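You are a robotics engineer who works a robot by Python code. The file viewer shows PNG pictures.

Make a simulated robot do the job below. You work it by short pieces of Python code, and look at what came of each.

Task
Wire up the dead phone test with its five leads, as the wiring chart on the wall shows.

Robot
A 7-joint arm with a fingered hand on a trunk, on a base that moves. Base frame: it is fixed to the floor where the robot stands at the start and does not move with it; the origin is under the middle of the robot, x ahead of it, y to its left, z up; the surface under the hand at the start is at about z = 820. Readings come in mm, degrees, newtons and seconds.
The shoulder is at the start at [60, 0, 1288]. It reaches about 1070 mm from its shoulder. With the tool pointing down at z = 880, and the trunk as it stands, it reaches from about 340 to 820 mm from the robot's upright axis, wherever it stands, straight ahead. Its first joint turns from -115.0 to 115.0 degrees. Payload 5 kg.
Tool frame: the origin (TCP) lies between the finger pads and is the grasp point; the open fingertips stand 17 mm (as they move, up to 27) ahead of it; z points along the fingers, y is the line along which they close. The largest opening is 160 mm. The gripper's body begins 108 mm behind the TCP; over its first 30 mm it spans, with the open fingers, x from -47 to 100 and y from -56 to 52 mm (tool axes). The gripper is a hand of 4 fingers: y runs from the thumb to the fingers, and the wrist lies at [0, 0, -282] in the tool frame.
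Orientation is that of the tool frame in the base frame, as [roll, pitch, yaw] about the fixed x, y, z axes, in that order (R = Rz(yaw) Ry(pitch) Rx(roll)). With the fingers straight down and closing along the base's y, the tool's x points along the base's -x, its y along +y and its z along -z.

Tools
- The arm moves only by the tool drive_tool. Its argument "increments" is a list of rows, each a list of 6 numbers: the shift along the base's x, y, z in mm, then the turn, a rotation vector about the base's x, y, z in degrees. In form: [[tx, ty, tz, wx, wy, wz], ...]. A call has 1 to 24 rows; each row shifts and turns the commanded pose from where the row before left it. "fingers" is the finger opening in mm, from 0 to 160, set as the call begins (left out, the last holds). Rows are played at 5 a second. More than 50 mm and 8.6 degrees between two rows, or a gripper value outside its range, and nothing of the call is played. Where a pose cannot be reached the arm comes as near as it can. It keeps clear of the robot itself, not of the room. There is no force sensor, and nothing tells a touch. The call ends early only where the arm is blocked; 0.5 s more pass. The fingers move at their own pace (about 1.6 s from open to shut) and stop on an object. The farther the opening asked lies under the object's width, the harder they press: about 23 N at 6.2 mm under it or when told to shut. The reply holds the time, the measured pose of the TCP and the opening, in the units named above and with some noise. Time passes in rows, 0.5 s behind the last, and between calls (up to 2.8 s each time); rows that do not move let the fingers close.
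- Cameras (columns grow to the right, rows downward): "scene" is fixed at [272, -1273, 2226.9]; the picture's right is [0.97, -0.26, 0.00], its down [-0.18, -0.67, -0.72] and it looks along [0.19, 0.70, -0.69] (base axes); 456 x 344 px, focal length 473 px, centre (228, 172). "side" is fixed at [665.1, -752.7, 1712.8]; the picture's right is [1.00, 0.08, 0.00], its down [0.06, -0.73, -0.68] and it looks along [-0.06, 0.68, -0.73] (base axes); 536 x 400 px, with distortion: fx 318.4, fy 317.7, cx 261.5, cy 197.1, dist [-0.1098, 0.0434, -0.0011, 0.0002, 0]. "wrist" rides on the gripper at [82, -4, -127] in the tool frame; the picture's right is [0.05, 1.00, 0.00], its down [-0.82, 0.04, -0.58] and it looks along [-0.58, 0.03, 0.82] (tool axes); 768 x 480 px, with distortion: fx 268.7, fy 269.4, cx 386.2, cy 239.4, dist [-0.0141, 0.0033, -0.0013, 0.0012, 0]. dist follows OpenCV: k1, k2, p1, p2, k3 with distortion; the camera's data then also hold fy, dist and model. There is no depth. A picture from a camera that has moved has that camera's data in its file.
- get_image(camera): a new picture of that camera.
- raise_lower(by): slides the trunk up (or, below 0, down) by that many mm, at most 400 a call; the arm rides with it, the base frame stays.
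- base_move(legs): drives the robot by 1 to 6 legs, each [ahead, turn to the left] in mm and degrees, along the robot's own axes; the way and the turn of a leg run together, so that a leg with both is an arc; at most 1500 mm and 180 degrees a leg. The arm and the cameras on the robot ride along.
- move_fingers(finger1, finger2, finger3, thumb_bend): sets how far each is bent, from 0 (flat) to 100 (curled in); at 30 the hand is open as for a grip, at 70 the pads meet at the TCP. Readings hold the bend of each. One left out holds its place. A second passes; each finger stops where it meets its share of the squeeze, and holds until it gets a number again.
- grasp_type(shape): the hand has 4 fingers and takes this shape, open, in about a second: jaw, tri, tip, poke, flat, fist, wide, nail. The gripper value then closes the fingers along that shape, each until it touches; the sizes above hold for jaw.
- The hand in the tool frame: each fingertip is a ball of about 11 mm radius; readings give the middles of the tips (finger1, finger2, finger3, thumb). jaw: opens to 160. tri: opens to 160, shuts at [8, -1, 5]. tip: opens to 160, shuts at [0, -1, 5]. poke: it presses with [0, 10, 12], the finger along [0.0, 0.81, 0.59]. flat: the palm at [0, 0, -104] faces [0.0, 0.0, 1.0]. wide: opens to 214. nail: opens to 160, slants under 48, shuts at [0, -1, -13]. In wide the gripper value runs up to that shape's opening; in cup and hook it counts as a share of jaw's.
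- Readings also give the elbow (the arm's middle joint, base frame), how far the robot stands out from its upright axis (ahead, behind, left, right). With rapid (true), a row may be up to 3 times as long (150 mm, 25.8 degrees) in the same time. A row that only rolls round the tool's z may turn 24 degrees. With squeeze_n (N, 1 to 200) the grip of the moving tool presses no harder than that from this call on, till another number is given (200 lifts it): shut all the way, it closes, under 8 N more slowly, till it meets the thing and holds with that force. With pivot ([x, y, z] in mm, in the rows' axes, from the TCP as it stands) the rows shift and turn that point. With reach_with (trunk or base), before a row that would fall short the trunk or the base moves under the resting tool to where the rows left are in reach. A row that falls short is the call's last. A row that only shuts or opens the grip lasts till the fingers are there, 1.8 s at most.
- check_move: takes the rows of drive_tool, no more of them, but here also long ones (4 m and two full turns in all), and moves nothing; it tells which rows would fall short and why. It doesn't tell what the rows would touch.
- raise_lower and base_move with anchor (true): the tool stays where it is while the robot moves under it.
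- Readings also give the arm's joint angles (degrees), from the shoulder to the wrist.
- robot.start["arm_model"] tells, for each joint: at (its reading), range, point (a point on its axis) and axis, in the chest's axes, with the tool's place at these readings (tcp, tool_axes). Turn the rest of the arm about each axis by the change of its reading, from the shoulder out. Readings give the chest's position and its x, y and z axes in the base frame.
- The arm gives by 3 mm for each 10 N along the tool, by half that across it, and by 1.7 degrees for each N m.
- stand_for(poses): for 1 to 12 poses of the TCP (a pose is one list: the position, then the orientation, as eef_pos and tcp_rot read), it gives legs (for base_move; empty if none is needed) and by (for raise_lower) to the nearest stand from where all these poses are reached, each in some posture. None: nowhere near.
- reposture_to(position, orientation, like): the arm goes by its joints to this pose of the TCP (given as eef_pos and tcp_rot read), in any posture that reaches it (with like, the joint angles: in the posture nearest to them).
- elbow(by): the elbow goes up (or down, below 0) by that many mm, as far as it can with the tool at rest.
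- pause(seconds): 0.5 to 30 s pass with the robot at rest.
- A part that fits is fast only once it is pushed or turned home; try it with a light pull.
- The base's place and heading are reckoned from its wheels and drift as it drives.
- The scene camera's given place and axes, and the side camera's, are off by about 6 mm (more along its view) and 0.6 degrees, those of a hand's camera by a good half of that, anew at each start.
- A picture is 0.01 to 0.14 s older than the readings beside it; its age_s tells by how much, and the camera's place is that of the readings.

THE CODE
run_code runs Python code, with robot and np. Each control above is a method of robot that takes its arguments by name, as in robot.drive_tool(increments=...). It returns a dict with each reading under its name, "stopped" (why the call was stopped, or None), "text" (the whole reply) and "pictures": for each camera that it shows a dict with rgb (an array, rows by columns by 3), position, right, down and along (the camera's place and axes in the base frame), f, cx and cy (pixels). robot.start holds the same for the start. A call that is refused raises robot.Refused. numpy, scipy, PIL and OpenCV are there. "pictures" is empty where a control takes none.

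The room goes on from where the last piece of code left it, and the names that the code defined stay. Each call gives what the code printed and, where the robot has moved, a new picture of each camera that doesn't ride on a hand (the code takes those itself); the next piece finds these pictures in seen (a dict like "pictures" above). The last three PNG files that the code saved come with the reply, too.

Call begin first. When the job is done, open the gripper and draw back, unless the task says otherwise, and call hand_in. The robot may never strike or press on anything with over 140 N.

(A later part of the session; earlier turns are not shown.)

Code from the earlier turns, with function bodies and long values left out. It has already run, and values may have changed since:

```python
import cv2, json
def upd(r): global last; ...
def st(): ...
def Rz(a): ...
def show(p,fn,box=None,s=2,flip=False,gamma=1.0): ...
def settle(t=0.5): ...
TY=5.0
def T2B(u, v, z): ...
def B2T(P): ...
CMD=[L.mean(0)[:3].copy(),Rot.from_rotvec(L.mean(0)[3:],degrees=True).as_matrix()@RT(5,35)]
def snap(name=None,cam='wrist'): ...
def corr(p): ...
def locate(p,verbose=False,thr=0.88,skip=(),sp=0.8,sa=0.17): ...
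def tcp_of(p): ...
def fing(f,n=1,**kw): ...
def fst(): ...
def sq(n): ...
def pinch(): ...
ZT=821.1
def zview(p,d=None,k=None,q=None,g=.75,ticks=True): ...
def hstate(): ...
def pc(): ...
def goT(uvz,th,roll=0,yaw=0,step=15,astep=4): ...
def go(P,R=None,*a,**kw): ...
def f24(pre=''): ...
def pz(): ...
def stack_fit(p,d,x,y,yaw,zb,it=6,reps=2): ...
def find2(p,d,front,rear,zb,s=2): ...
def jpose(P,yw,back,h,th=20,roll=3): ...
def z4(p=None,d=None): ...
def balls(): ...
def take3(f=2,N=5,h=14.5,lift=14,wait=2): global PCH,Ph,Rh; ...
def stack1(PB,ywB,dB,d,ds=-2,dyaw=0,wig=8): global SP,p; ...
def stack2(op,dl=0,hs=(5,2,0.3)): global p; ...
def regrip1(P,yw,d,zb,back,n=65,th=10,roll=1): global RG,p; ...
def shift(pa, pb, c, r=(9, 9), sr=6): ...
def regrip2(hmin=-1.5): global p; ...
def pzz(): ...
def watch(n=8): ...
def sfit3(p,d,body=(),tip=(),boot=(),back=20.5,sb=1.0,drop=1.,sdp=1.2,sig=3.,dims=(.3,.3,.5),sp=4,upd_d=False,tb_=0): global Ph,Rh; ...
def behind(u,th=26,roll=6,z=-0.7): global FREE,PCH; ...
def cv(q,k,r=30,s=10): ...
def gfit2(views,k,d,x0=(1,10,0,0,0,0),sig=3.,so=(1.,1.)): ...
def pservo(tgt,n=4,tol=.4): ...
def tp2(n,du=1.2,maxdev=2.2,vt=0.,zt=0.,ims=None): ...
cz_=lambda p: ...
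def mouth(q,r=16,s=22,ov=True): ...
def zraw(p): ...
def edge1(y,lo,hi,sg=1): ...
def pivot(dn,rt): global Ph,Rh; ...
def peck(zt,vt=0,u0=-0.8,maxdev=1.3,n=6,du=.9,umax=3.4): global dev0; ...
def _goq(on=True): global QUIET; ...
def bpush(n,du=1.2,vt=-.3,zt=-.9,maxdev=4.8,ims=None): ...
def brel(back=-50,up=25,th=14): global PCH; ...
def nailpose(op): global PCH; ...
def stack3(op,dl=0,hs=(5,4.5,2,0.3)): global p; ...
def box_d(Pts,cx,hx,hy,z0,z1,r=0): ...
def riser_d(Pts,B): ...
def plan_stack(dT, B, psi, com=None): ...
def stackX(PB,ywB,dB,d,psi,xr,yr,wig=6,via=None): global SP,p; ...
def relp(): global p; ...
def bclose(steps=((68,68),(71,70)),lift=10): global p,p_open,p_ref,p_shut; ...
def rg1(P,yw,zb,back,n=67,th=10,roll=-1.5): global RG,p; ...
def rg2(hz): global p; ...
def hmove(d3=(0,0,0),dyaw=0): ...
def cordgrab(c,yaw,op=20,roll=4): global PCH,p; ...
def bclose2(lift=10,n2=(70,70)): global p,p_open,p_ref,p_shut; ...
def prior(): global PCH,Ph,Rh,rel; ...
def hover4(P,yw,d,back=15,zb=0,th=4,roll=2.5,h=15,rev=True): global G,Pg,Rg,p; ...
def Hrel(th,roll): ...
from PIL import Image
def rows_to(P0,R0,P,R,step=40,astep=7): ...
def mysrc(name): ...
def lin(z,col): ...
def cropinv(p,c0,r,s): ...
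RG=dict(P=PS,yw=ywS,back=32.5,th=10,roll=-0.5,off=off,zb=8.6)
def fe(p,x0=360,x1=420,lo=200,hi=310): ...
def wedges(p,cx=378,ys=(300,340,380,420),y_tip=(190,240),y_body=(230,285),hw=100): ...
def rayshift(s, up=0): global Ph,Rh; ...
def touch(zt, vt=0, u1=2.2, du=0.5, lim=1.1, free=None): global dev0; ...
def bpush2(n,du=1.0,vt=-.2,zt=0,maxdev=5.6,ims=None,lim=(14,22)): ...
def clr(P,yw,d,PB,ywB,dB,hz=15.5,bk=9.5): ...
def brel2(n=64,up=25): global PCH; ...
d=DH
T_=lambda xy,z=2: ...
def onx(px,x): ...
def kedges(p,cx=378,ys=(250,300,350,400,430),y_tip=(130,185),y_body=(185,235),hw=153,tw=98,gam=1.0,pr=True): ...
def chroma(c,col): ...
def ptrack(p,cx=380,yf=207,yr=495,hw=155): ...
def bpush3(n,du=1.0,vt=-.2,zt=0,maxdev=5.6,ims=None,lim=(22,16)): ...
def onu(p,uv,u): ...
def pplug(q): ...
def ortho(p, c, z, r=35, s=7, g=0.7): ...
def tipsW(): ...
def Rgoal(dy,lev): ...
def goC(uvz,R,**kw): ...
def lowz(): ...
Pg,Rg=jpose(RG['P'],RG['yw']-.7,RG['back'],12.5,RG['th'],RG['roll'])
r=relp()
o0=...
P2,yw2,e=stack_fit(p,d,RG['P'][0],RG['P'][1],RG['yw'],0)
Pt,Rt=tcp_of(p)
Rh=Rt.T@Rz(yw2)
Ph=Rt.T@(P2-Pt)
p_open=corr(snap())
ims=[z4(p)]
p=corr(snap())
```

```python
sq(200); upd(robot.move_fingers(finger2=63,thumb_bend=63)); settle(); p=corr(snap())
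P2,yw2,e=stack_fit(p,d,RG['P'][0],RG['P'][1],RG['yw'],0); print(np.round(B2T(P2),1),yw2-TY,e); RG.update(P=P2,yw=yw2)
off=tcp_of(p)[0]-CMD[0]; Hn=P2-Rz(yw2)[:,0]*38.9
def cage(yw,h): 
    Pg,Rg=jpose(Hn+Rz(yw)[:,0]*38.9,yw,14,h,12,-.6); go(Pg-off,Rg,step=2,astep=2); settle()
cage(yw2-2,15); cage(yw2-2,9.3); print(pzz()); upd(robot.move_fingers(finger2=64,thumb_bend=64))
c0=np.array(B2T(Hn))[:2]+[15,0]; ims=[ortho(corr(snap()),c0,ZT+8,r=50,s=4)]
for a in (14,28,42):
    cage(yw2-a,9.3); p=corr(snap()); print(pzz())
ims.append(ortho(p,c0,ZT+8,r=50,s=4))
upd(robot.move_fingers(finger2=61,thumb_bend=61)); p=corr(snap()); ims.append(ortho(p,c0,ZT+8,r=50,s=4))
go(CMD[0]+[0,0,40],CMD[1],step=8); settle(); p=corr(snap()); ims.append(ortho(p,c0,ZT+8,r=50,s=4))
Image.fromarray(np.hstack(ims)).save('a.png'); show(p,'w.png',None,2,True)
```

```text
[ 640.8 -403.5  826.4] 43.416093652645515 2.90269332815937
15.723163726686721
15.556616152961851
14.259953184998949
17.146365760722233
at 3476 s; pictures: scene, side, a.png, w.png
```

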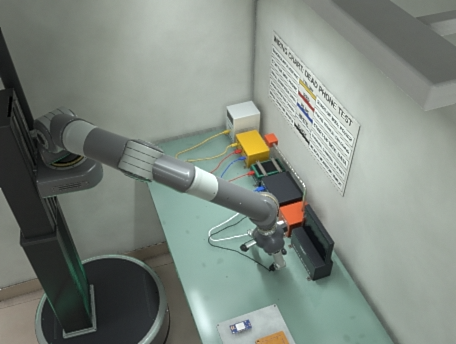

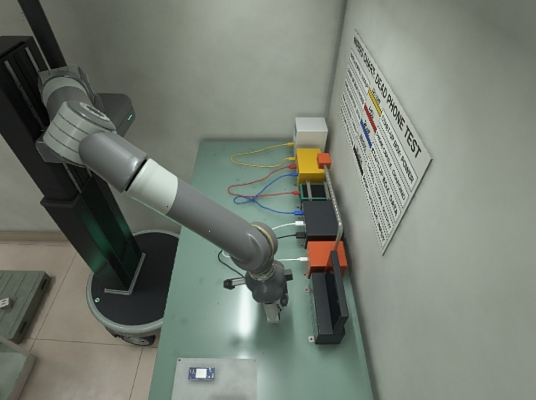

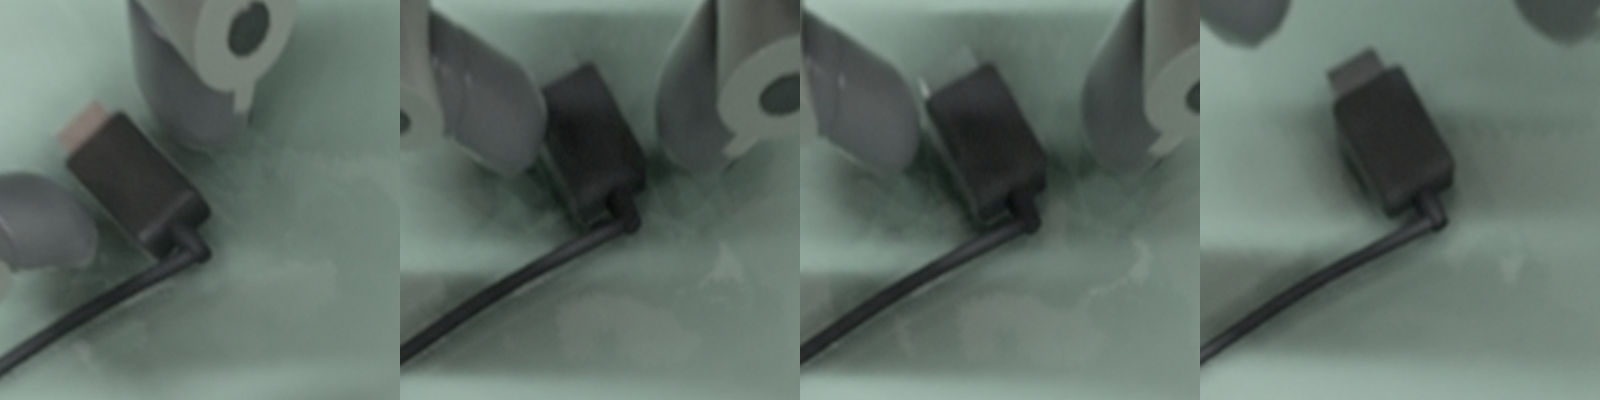

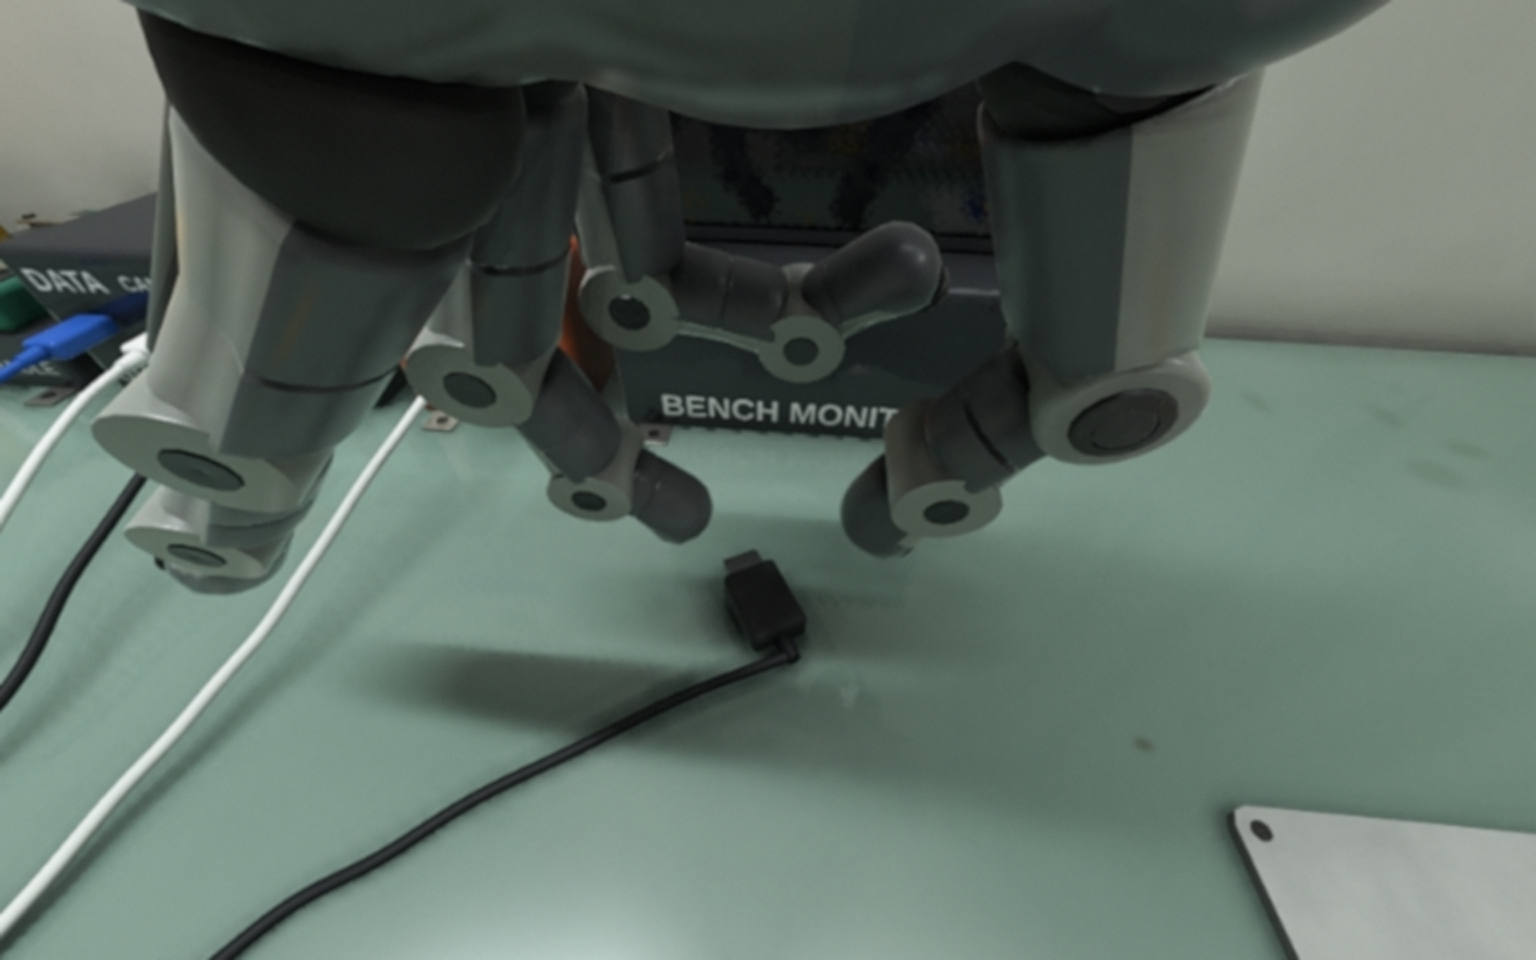

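```python
P,yw=find2(p,d,(750,572),(783,628),0); print(np.round(B2T(P),1),yw-TY)
go(CMD[0]+[0,0,30],CMD[1],step=8); nailpose(29); ZC=np.array([375,232]); p=corr(snap())
hover4(P,yw,d,17,0,th=15,roll=5,rev=False)
```

```text
click [ 688.5 -363.   832.1] 36.5 len 25.7
plug [ 690.01 -362.64  826.4 ] yaw 33.8 e 3.0
[ 655.8 -421.4  826.4] 28.787033246093557
  z [673.1, -372.8, 913.6] w 28.7 [1.0, 68.0, 2.0, 53.0] [[29.9, 125.4, -14.9], [-0.3, 25.0, -11.3], [-30.5, 124.0, -15.0], [0.6, -27.2, -13.4]]
seen [ 654.7 -419.5  826.4] 30.4 e 2.8 shift [-1.2  1.8  0. ] off [2.  1.9 2.8]
t 3486.5 pos [679.8, -368.9, 837.3] rot [174.4, 14.5, -147.1] w 28.7 J [55.4, 87.0, 46.9, 49.8, -57.2, 66.6, -166.7] elb [303.8, -302.6, 1281.5] chest [0.3, -0.2, 1290.1]
tips [array([ 555., -334.,  857.]), array([ 630., -407.,  852.]), array([ 606., -307.,  873.]), array([ 655., -453.,  848.])]
at 3487 s; pictures: scene, side, b.png
```

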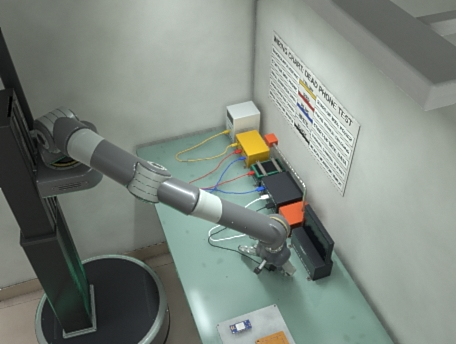

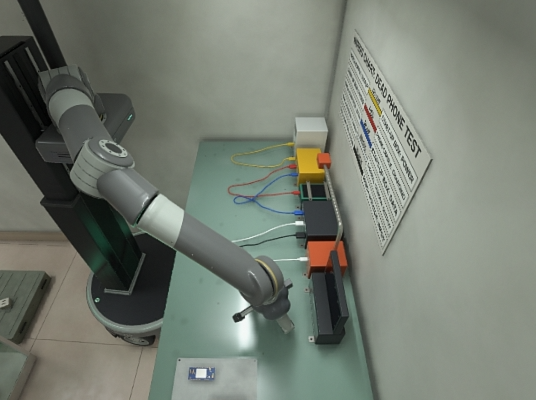

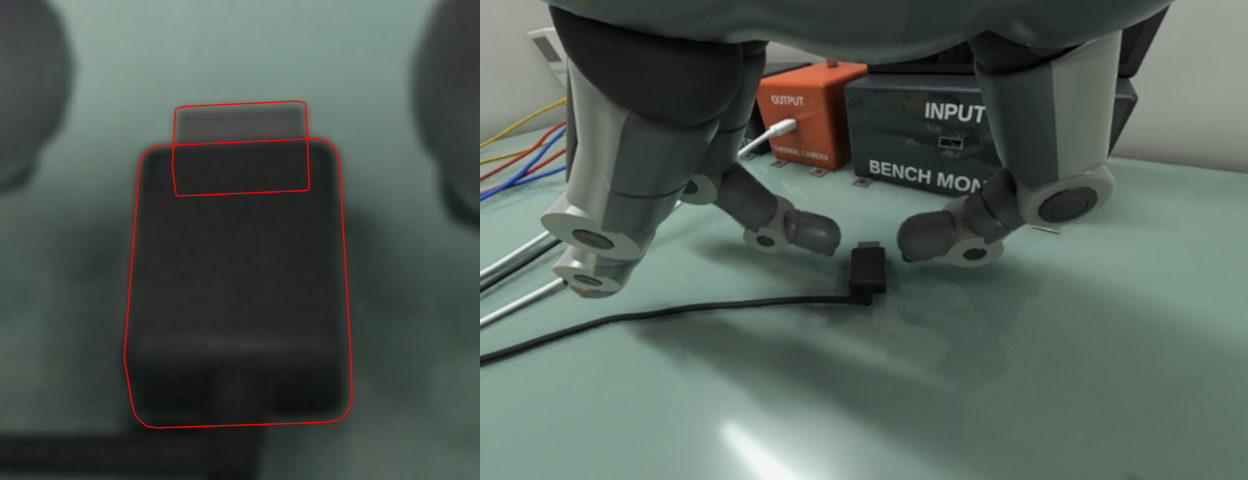

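```python
p=take3(4,5,15.5); go(CMD[0]+[0,0,30],CMD[1],step=6); settle(); PCH=pinch()
goT((640,-400,885),15,5,8,step=8); settle(); p=corr(snap()); fst()
Image.fromarray(np.hstack([zview(p,g=.5),zview(p,d,g=.5)])).save('b.png')
```

```text
dz 3.1 h 17.5
w 12.8 [11.0, 72.0, 11.0, 56.0]
w 12.7
  z [675.6, -370.3, 840.5] w 12.7 [14.0, 72.0, 14.0, 57.0] [[30.3, 110.4, -3.0], [1.1, 15.7, -12.1], [-30.4, 111.1, -3.9], [0.3, -21.2, -14.6]]
  z [675.8, -337.3, 874.8] w 12.7 [16.0, 73.0, 15.0, 56.0] [[29.9, 108.9, -2.9], [0.5, 14.9, -12.2], [-30.4, 110.2, -3.2], [0.1, -21.5, -13.3]]
at 3502 s; pictures: scene, side, a.png, b.png
```

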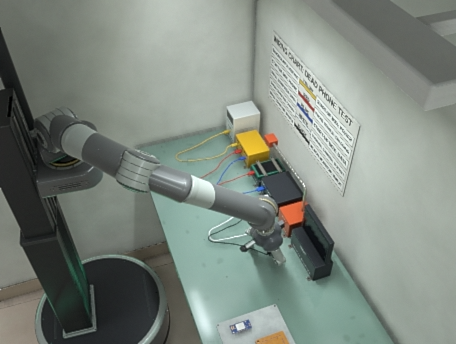

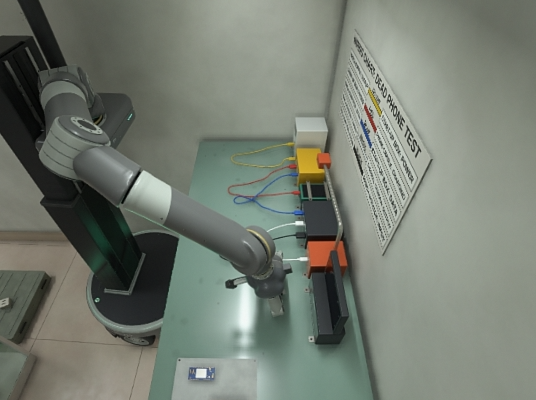

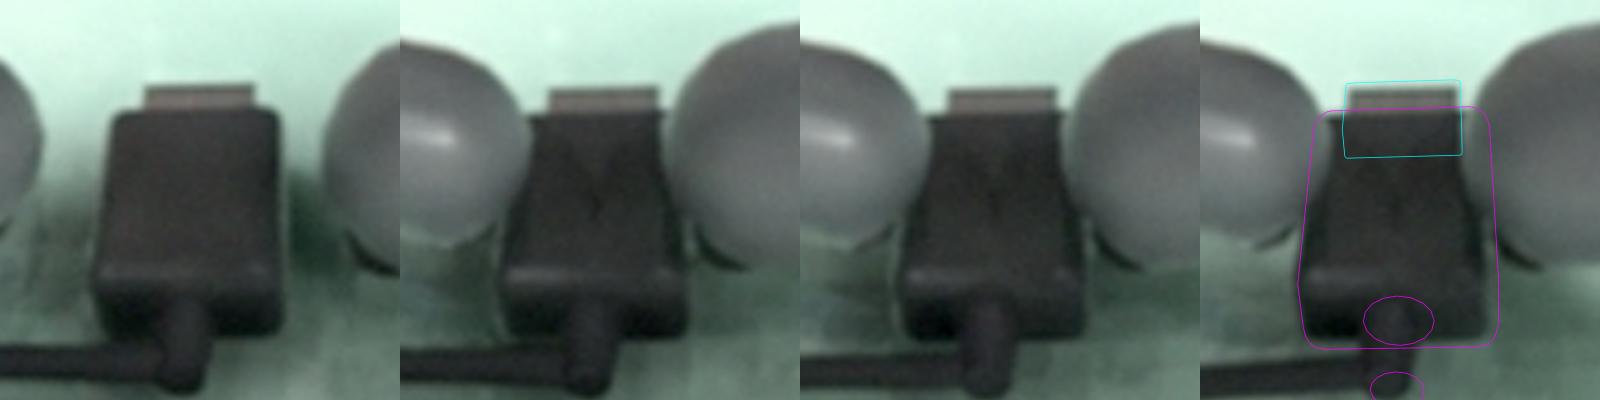

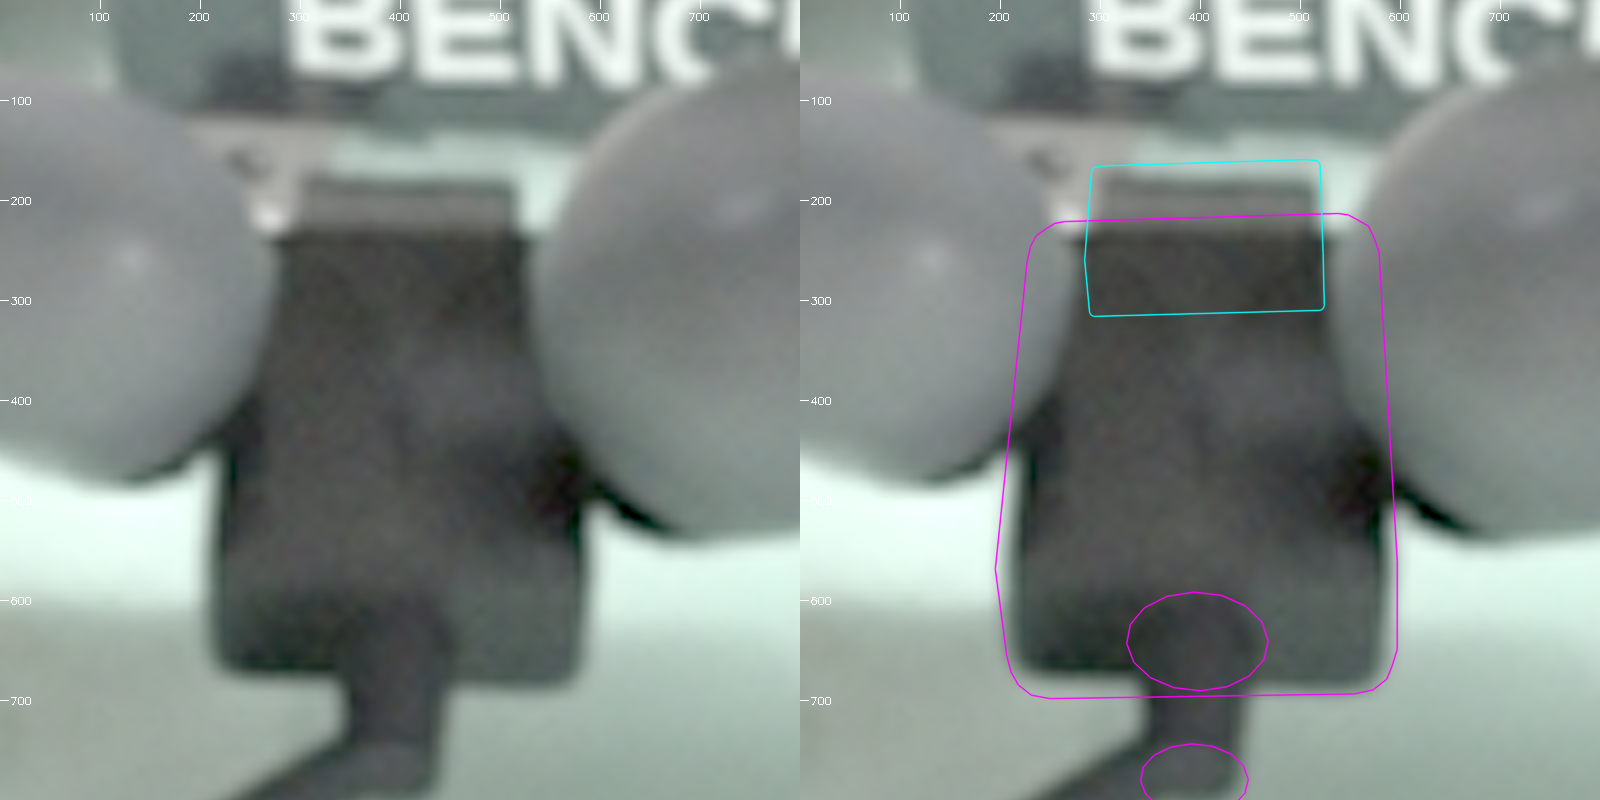

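```python
sfit3(p,d,[(212,520),(208,580),(212,650),(590,530),(591,590),(585,655),(320,230),(400,230),(480,229),(270,682),(520,690)],[(340,177),(420,178),(490,179),(299,205),(522,205)],back=17,sb=3,drop=12,sdp=1.,sp=4)
goT((690,-335,950),15,5,0,step=8); goT((740,-300,1020),15,5,0,step=8); settle(2); q=locate(snap()); pplug(q); fst(); show(q,'w.png',None,2,True)
s_=robot.get_image(camera='side')['pictures']['side']; show(s_,'a.png',(200,180,360,310),7,False)
```

```text
res [-2. -1.  1. -1.  0. -0. -2. -1.  2. -2.  1.  0.  0.  0. -1. -1.] sd [0.87 0.12 0.67 0.94 0.68 0.27] dims [20.19, 10.88, 29.63]
shoulder rel pinch [ 19.56  -0.05 -12.71] hand tilt,roll,yaw rel plug [16.21  2.17  0.45]
shoulder bottom [ 760.9 -298.6 1004.4] rear bottom [ 731.1 -298.9 1005.2] rpy [3.5 1.6 0.6] n 7 tips [[714.0, -187.0, 1019.0], [742.0, -281.0, 1024.0], [772.0, -187.0, 1033.0], [742.0, -318.0, 1022.0]] off [1.2 0.8 3.6]
  z [768.0, -229.5, 1010.8] w 13.0 [15.0, 72.0, 15.0, 56.0] [[29.2, 109.9, -4.5], [-0.2, 16.2, -11.7], [-30.4, 110.2, -3.2], [0.0, -20.9, -13.9]]
at 3510 s; pictures: scene, side, w.png, a.png
```

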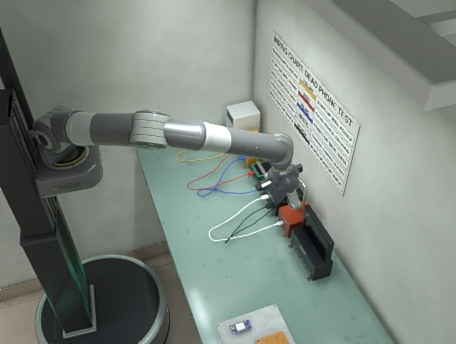

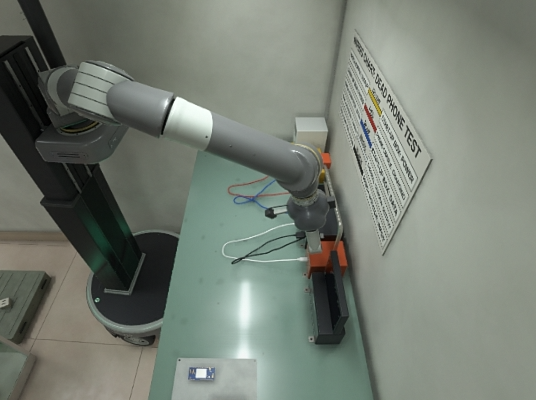

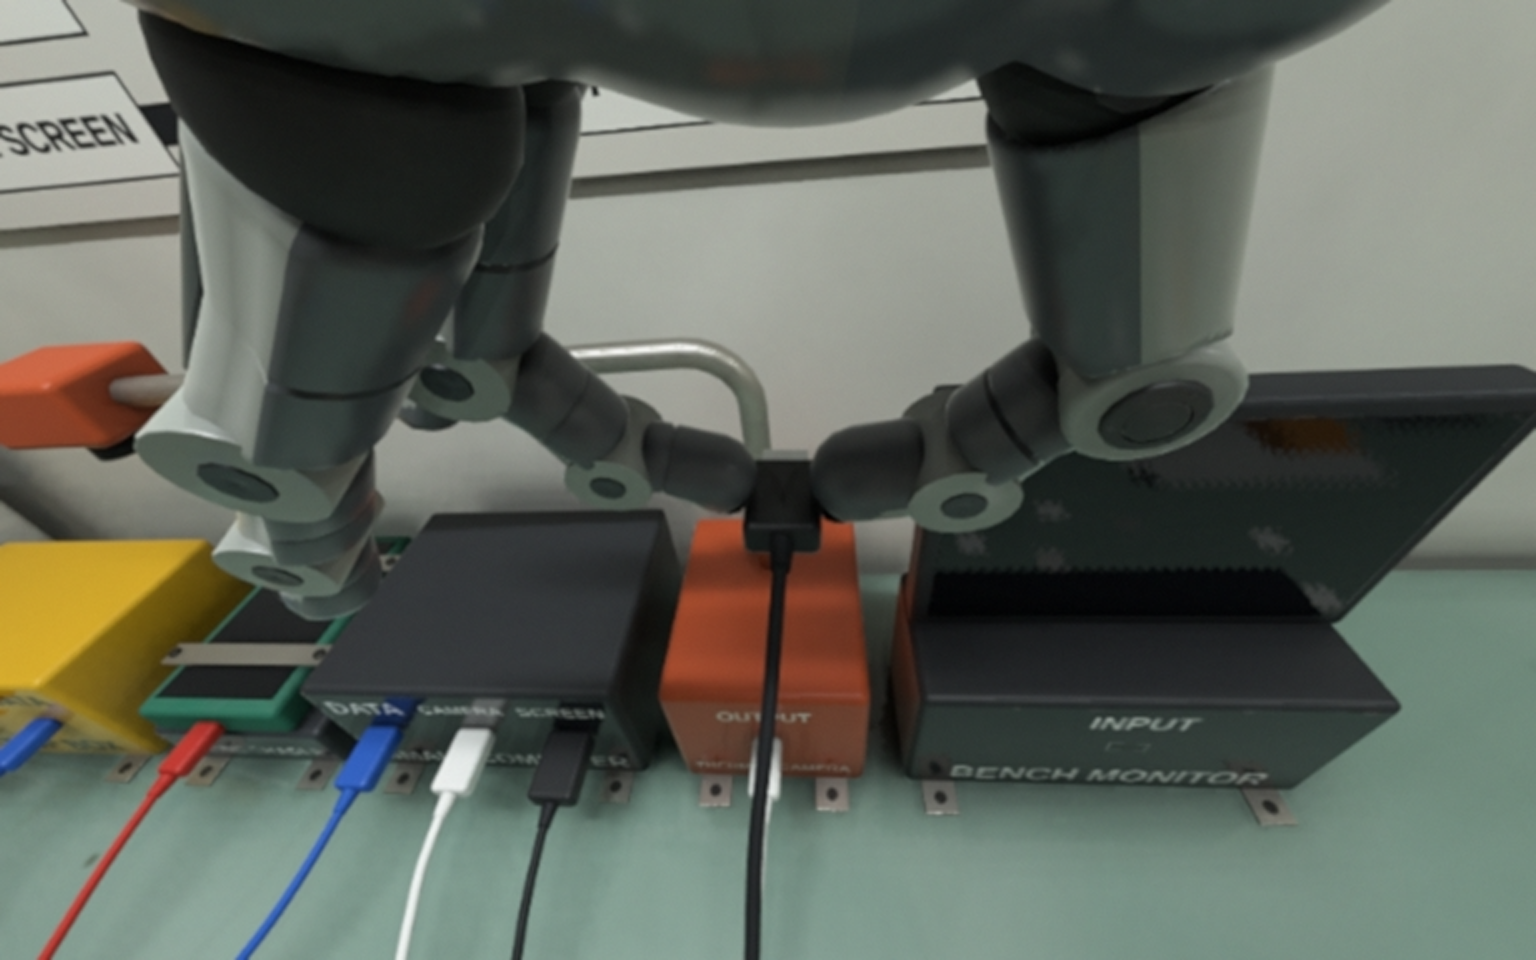

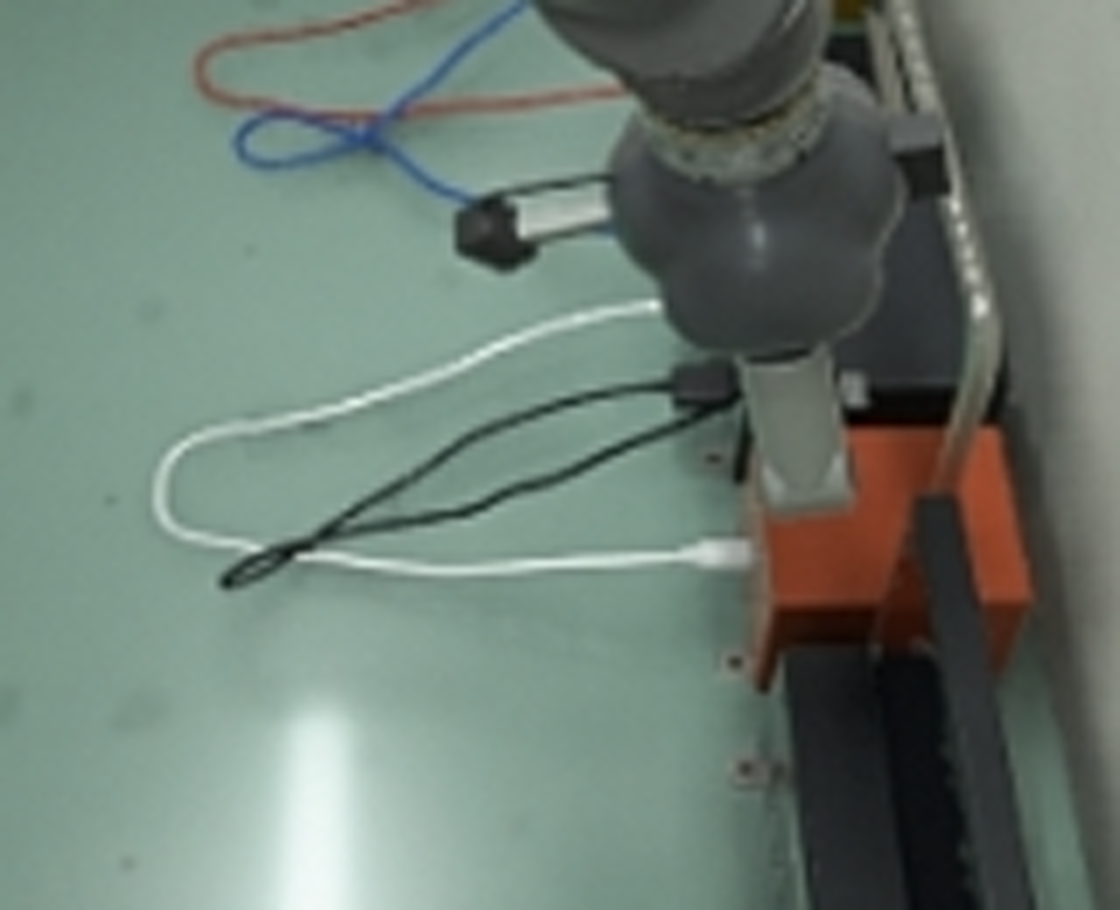

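```python
goT((753,-305,960),16,2.5,0,step=6); goT((753.5,-305,923),16.8,2,0,step=5); settle(2); q=locate(snap()); pplug(q); fst(); show(q,'w.png',None,2,True)
s_=robot.get_image(camera='side')['pictures']['side']; show(s_,'a.png',(200,180,360,310),7,False)
s2=robot.get_image(camera='scene')['pictures']['scene']; show(s2,'b.png',(190,170,320,280),8,False)
```

```text
shoulder bottom [ 775.5 -303.6  907.3] rear bottom [ 745.7 -303.7  907.2] rpy [ 0.7 -0.2  0.1] n 16 tips [[729.0, -191.0, 915.0], [757.0, -285.0, 926.0], [787.0, -191.0, 931.0], [756.0, -322.0, 926.0]] off [1.8 1.9 3. ]
  z [783.7, -232.5, 913.1] w 13.0 [15.0, 72.0, 15.0, 56.0] [[29.2, 109.9, -4.5], [-0.2, 16.2, -11.7], [-30.4, 110.2, -3.2], [0.0, -20.9, -13.9]]
at 3517 s; pictures: scene, side, w.png, a.png, b.png
```

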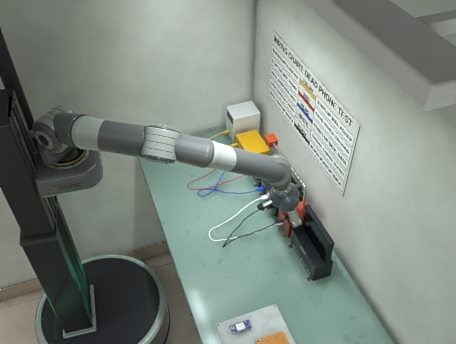

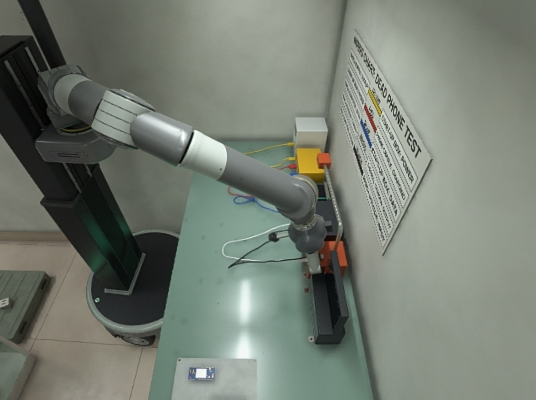

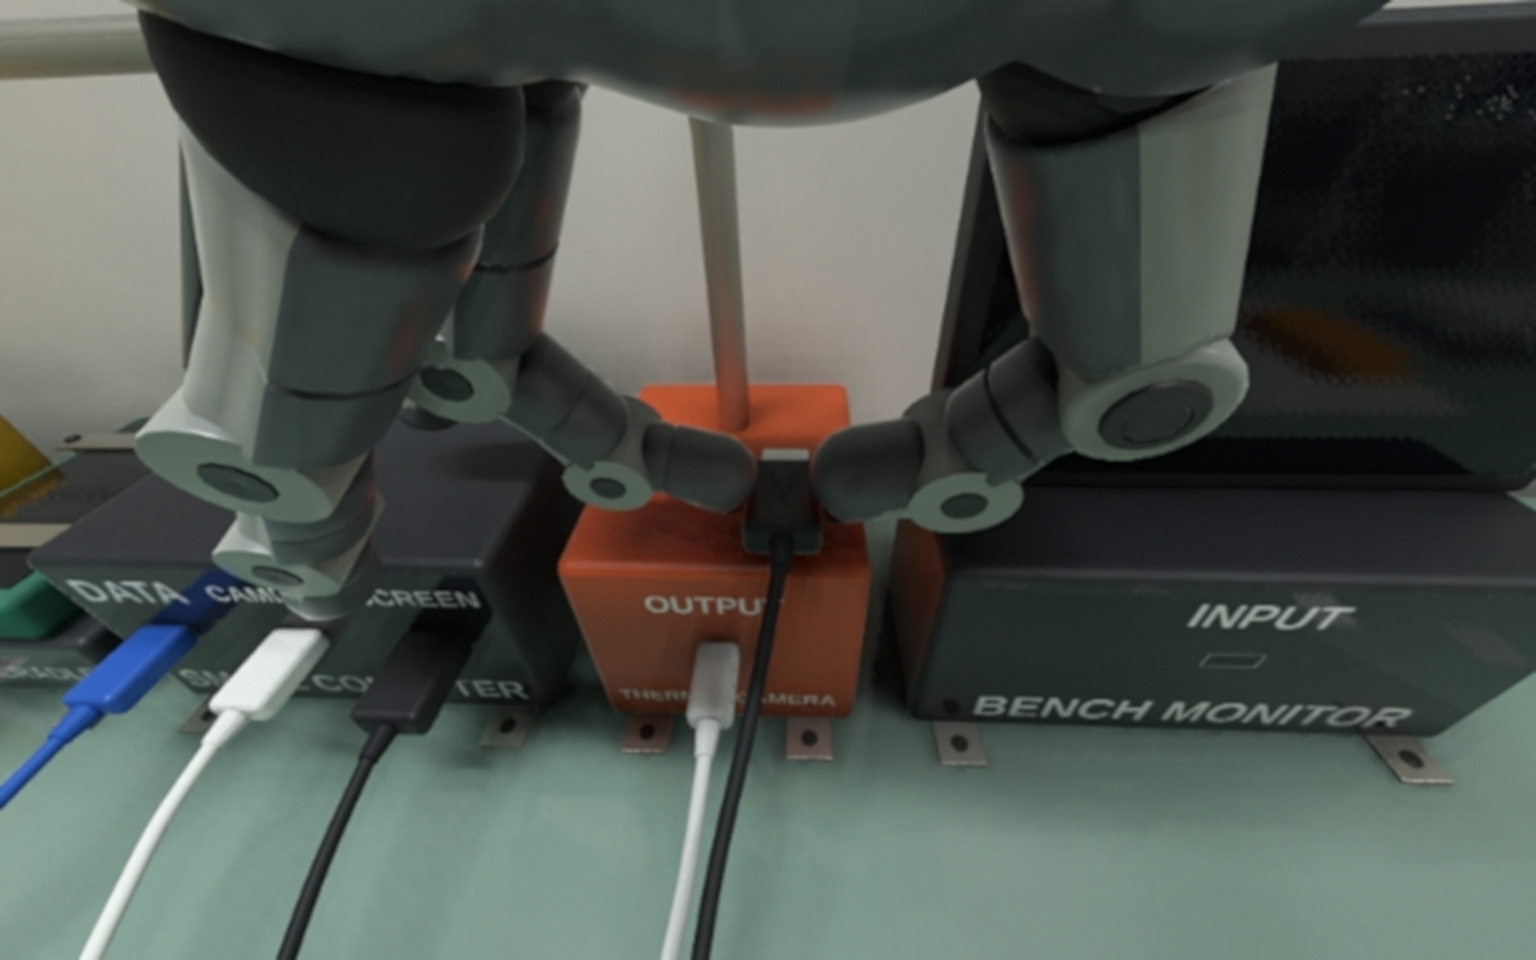

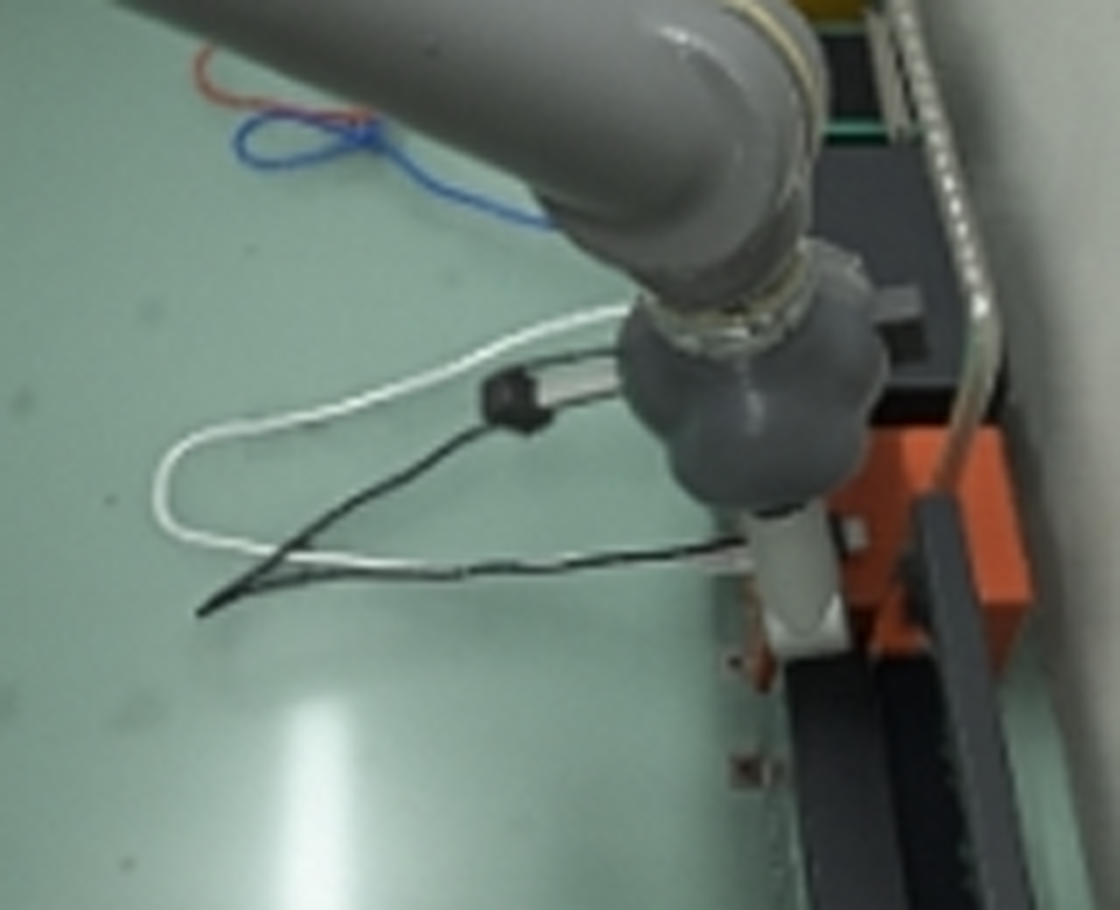

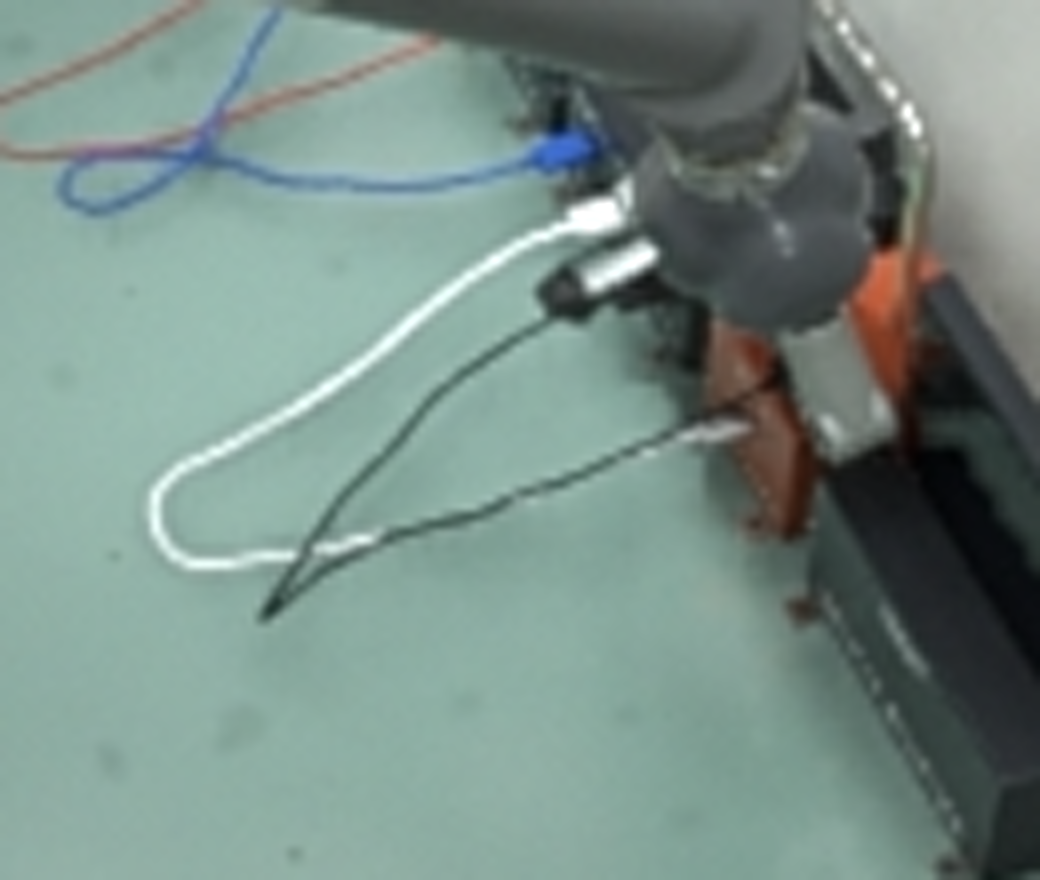

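```python
def setdown(ur=745.0):
    global q
    q=locate(snap()); fr,rear=pplug(q)
    go(CMD[0]+T2B(np.clip(ur-rear[0],-1.5,1.5),0,-(min(fr[2],rear[2])-902.5)),CMD[1],step=1); settle(); q=locate(snap()); fr,rear=pplug(q); zl=fr[2]
    for i in range(3):
        e=(fr[2]+rear[2])/2-901.3
        if e<.3: break
        go(CMD[0]+T2B(np.clip(ur-rear[0],-.5,.5),0,-min(e,1.2)),CMD[1],step=1); settle(); q=locate(snap()); fr,rear=pplug(q)
        if i>0 and zl-fr[2]<.2: break
        zl=fr[2]
def cagetest(op=17.5):
    global q
    ims=[z4(q)]
    fing(op,n=4); settle(); q=locate(snap()); ims.append(z4(q)); fst()
    upd(robot.pause(seconds=3)); q=locate(snap()); ims.append(z4(q))
    Image.fromarray(np.hstack(ims)).save('a.png')
setdown(); cagetest()
```

```text
shoulder bottom [ 775.5 -303.6  907.3] rear bottom [ 745.7 -303.7  907.2] rpy [ 0.7 -0.2  0.1] n 16 tips [[729.0, -191.0, 915.0], [757.0, -285.0, 926.0], [787.0, -191.0, 931.0], [756.0, -322.0, 926.0]] off [1.8 1.9 3. ]
shoulder bottom [ 774.9 -304.2  902.7] rear bottom [ 745.1 -304.2  902.6] rpy [ 0.7 -0.2  0.1] n 15 tips [[729.0, -192.0, 910.0], [756.0, -286.0, 921.0], [786.0, -192.0, 926.0], [755.0, -323.0, 921.0]] off [1.8 1.4 3.1]
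shoulder bottom [ 774.9 -304.3  901.6] rear bottom [ 745.1 -304.3  901.5] rpy [ 0.7 -0.2  0.1] n 15 tips [[729.0, -192.0, 909.0], [756.0, -286.0, 920.0], [786.0, -192.0, 925.0], [755.0, -323.0, 920.0]] off [2.  1.3 3.2]
  z [782.7, -233.2, 907.2] w 17.5 [9.0, 71.0, 8.0, 56.0] [[30.0, 117.1, -8.8], [-0.1, 19.3, -12.1], [-30.3, 116.6, -9.3], [0.1, -21.5, -13.7]]
at 3524 s; pictures: scene, side, a.png
```

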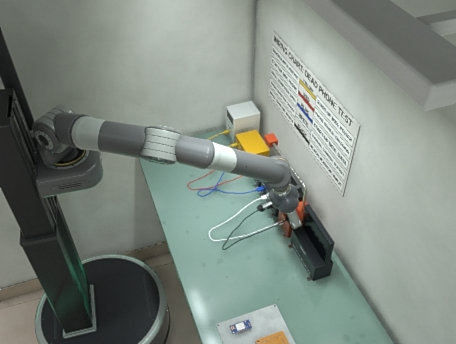

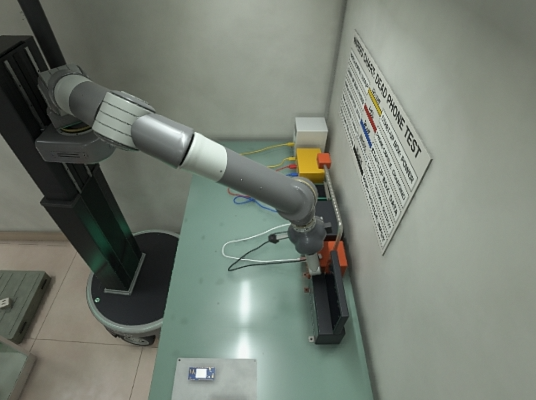

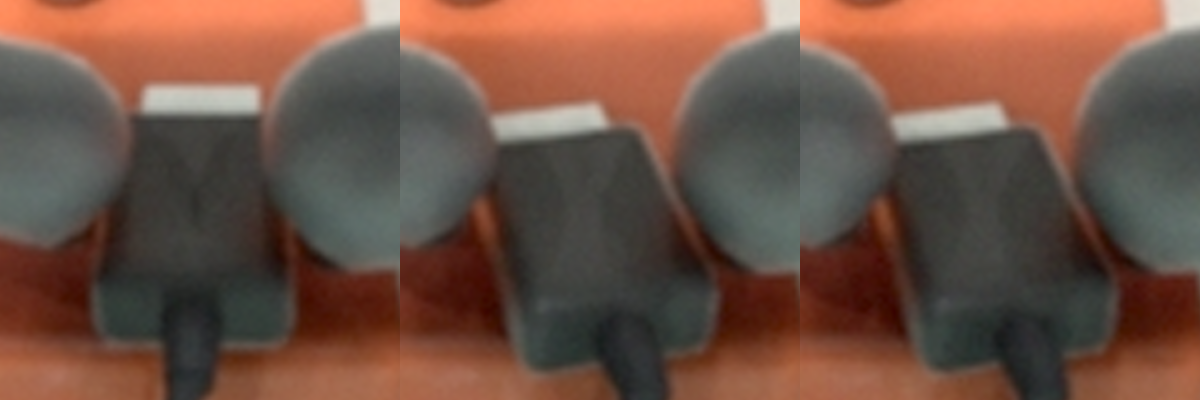

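```python
def reclose(lift=12):
    global q,PCH
    ims=[z4(q)]
    fing(4,n=1,squeeze_n=5); settle(); q=locate(snap()); ims.append(z4(q))
    go(CMD[0]+[0,0,4],CMD[1],step=.8); settle(); q=locate(snap()); ims.append(z4(q))
    go(CMD[0]+[0,0,lift-4],CMD[1],step=2); settle(); q=locate(snap()); ims.append(z4(q)); fst(); PCH=pinch()
    Image.fromarray(np.hstack(ims)).save('a.png')
go(CMD[0]+T2B(-1.5,0,0),CMD[1],step=1); reclose(14)
goT((690,-290,930),16.5,2.5,0,step=6); settle(); q=locate(snap()); Image.fromarray(np.hstack([zview(q,g=.5),zview(q,d,g=.5)])).save('b.png')
```

```text
z [781.2, -234.4, 920.1] w 13.3 [22.0, 72.0, 21.0, 57.0] [[30.5, 100.2, 2.3], [-0.4, 16.4, -12.5], [-30.2, 100.5, 1.3], [0.2, -20.7, -13.6]]
at 3533 s; pictures: scene, side, a.png, b.png
```

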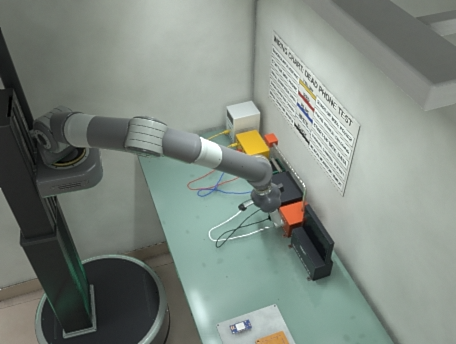

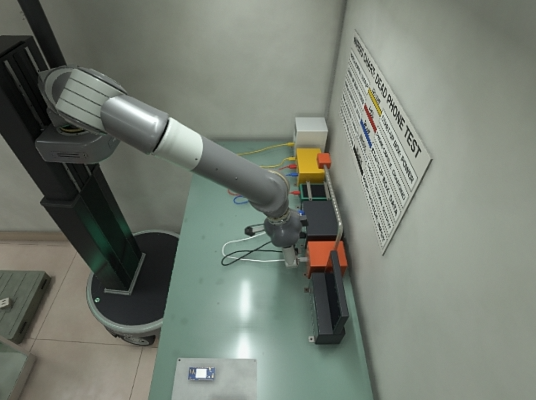

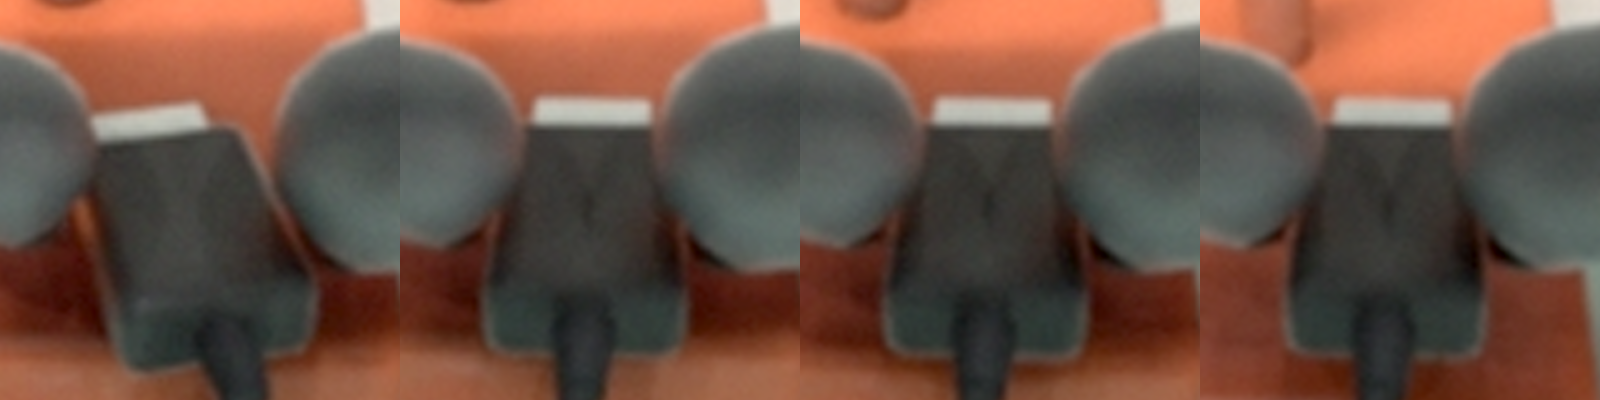

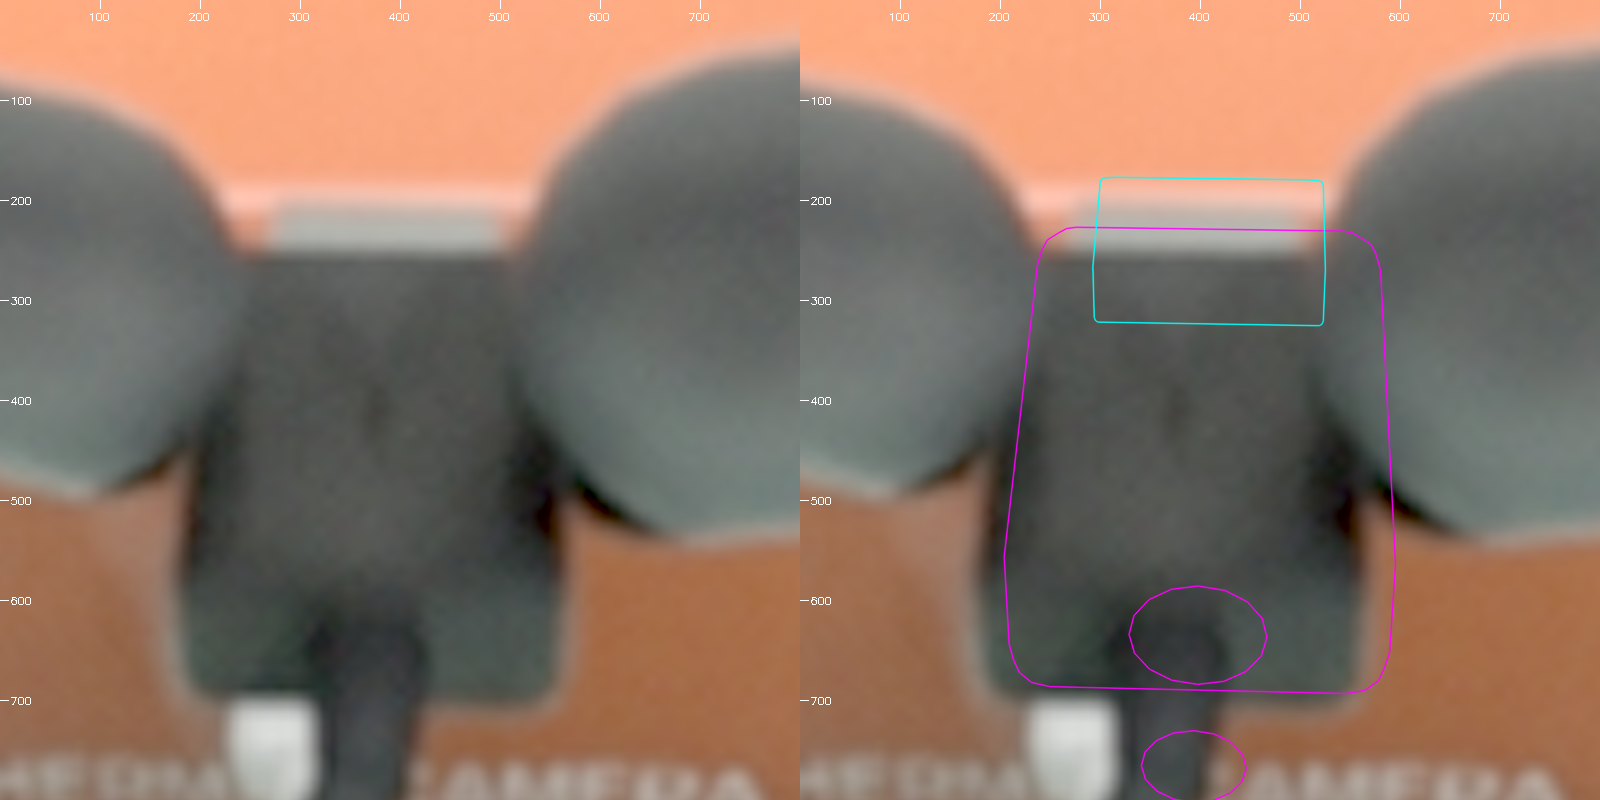

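```python
Ph=Ph-Rh[:,0]*2+Rh[:,1]*1.4
goT((692,-230,912),16.5,2.5,0,step=6); goT((692,-200,894),16.5,2.5,0,step=4); upd(robot.pause(seconds=6)); q=locate(snap()); pplug(q); show(q,'w.png',None,2,True)
def views():
    s_=robot.get_image(camera='side')['pictures']['side']; s2=robot.get_image(camera='scene')['pictures']['scene']
    a=cv2.resize(s_['rgb'][180:310,200:360],None,fx=5,fy=5,interpolation=cv2.INTER_CUBIC); b_=cv2.resize(s2['rgb'][160:290,180:340],None,fx=5,fy=5,interpolation=cv2.INTER_CUBIC)
    Image.fromarray(np.hstack([a,b_])).save('b.png')
views()
```

```text
shoulder bottom [ 710.7 -199.   878.8] rear bottom [ 680.9 -199.   878.9] rpy [0.8 0.2 0.1] n 9 tips [[667.0, -97.0, 880.0], [694.0, -182.0, 898.0], [725.0, -97.0, 897.0], [693.0, -219.0, 897.0]] off [1.4 0.6 3.5]
at 3543 s; pictures: scene, side, w.png, b.png
```

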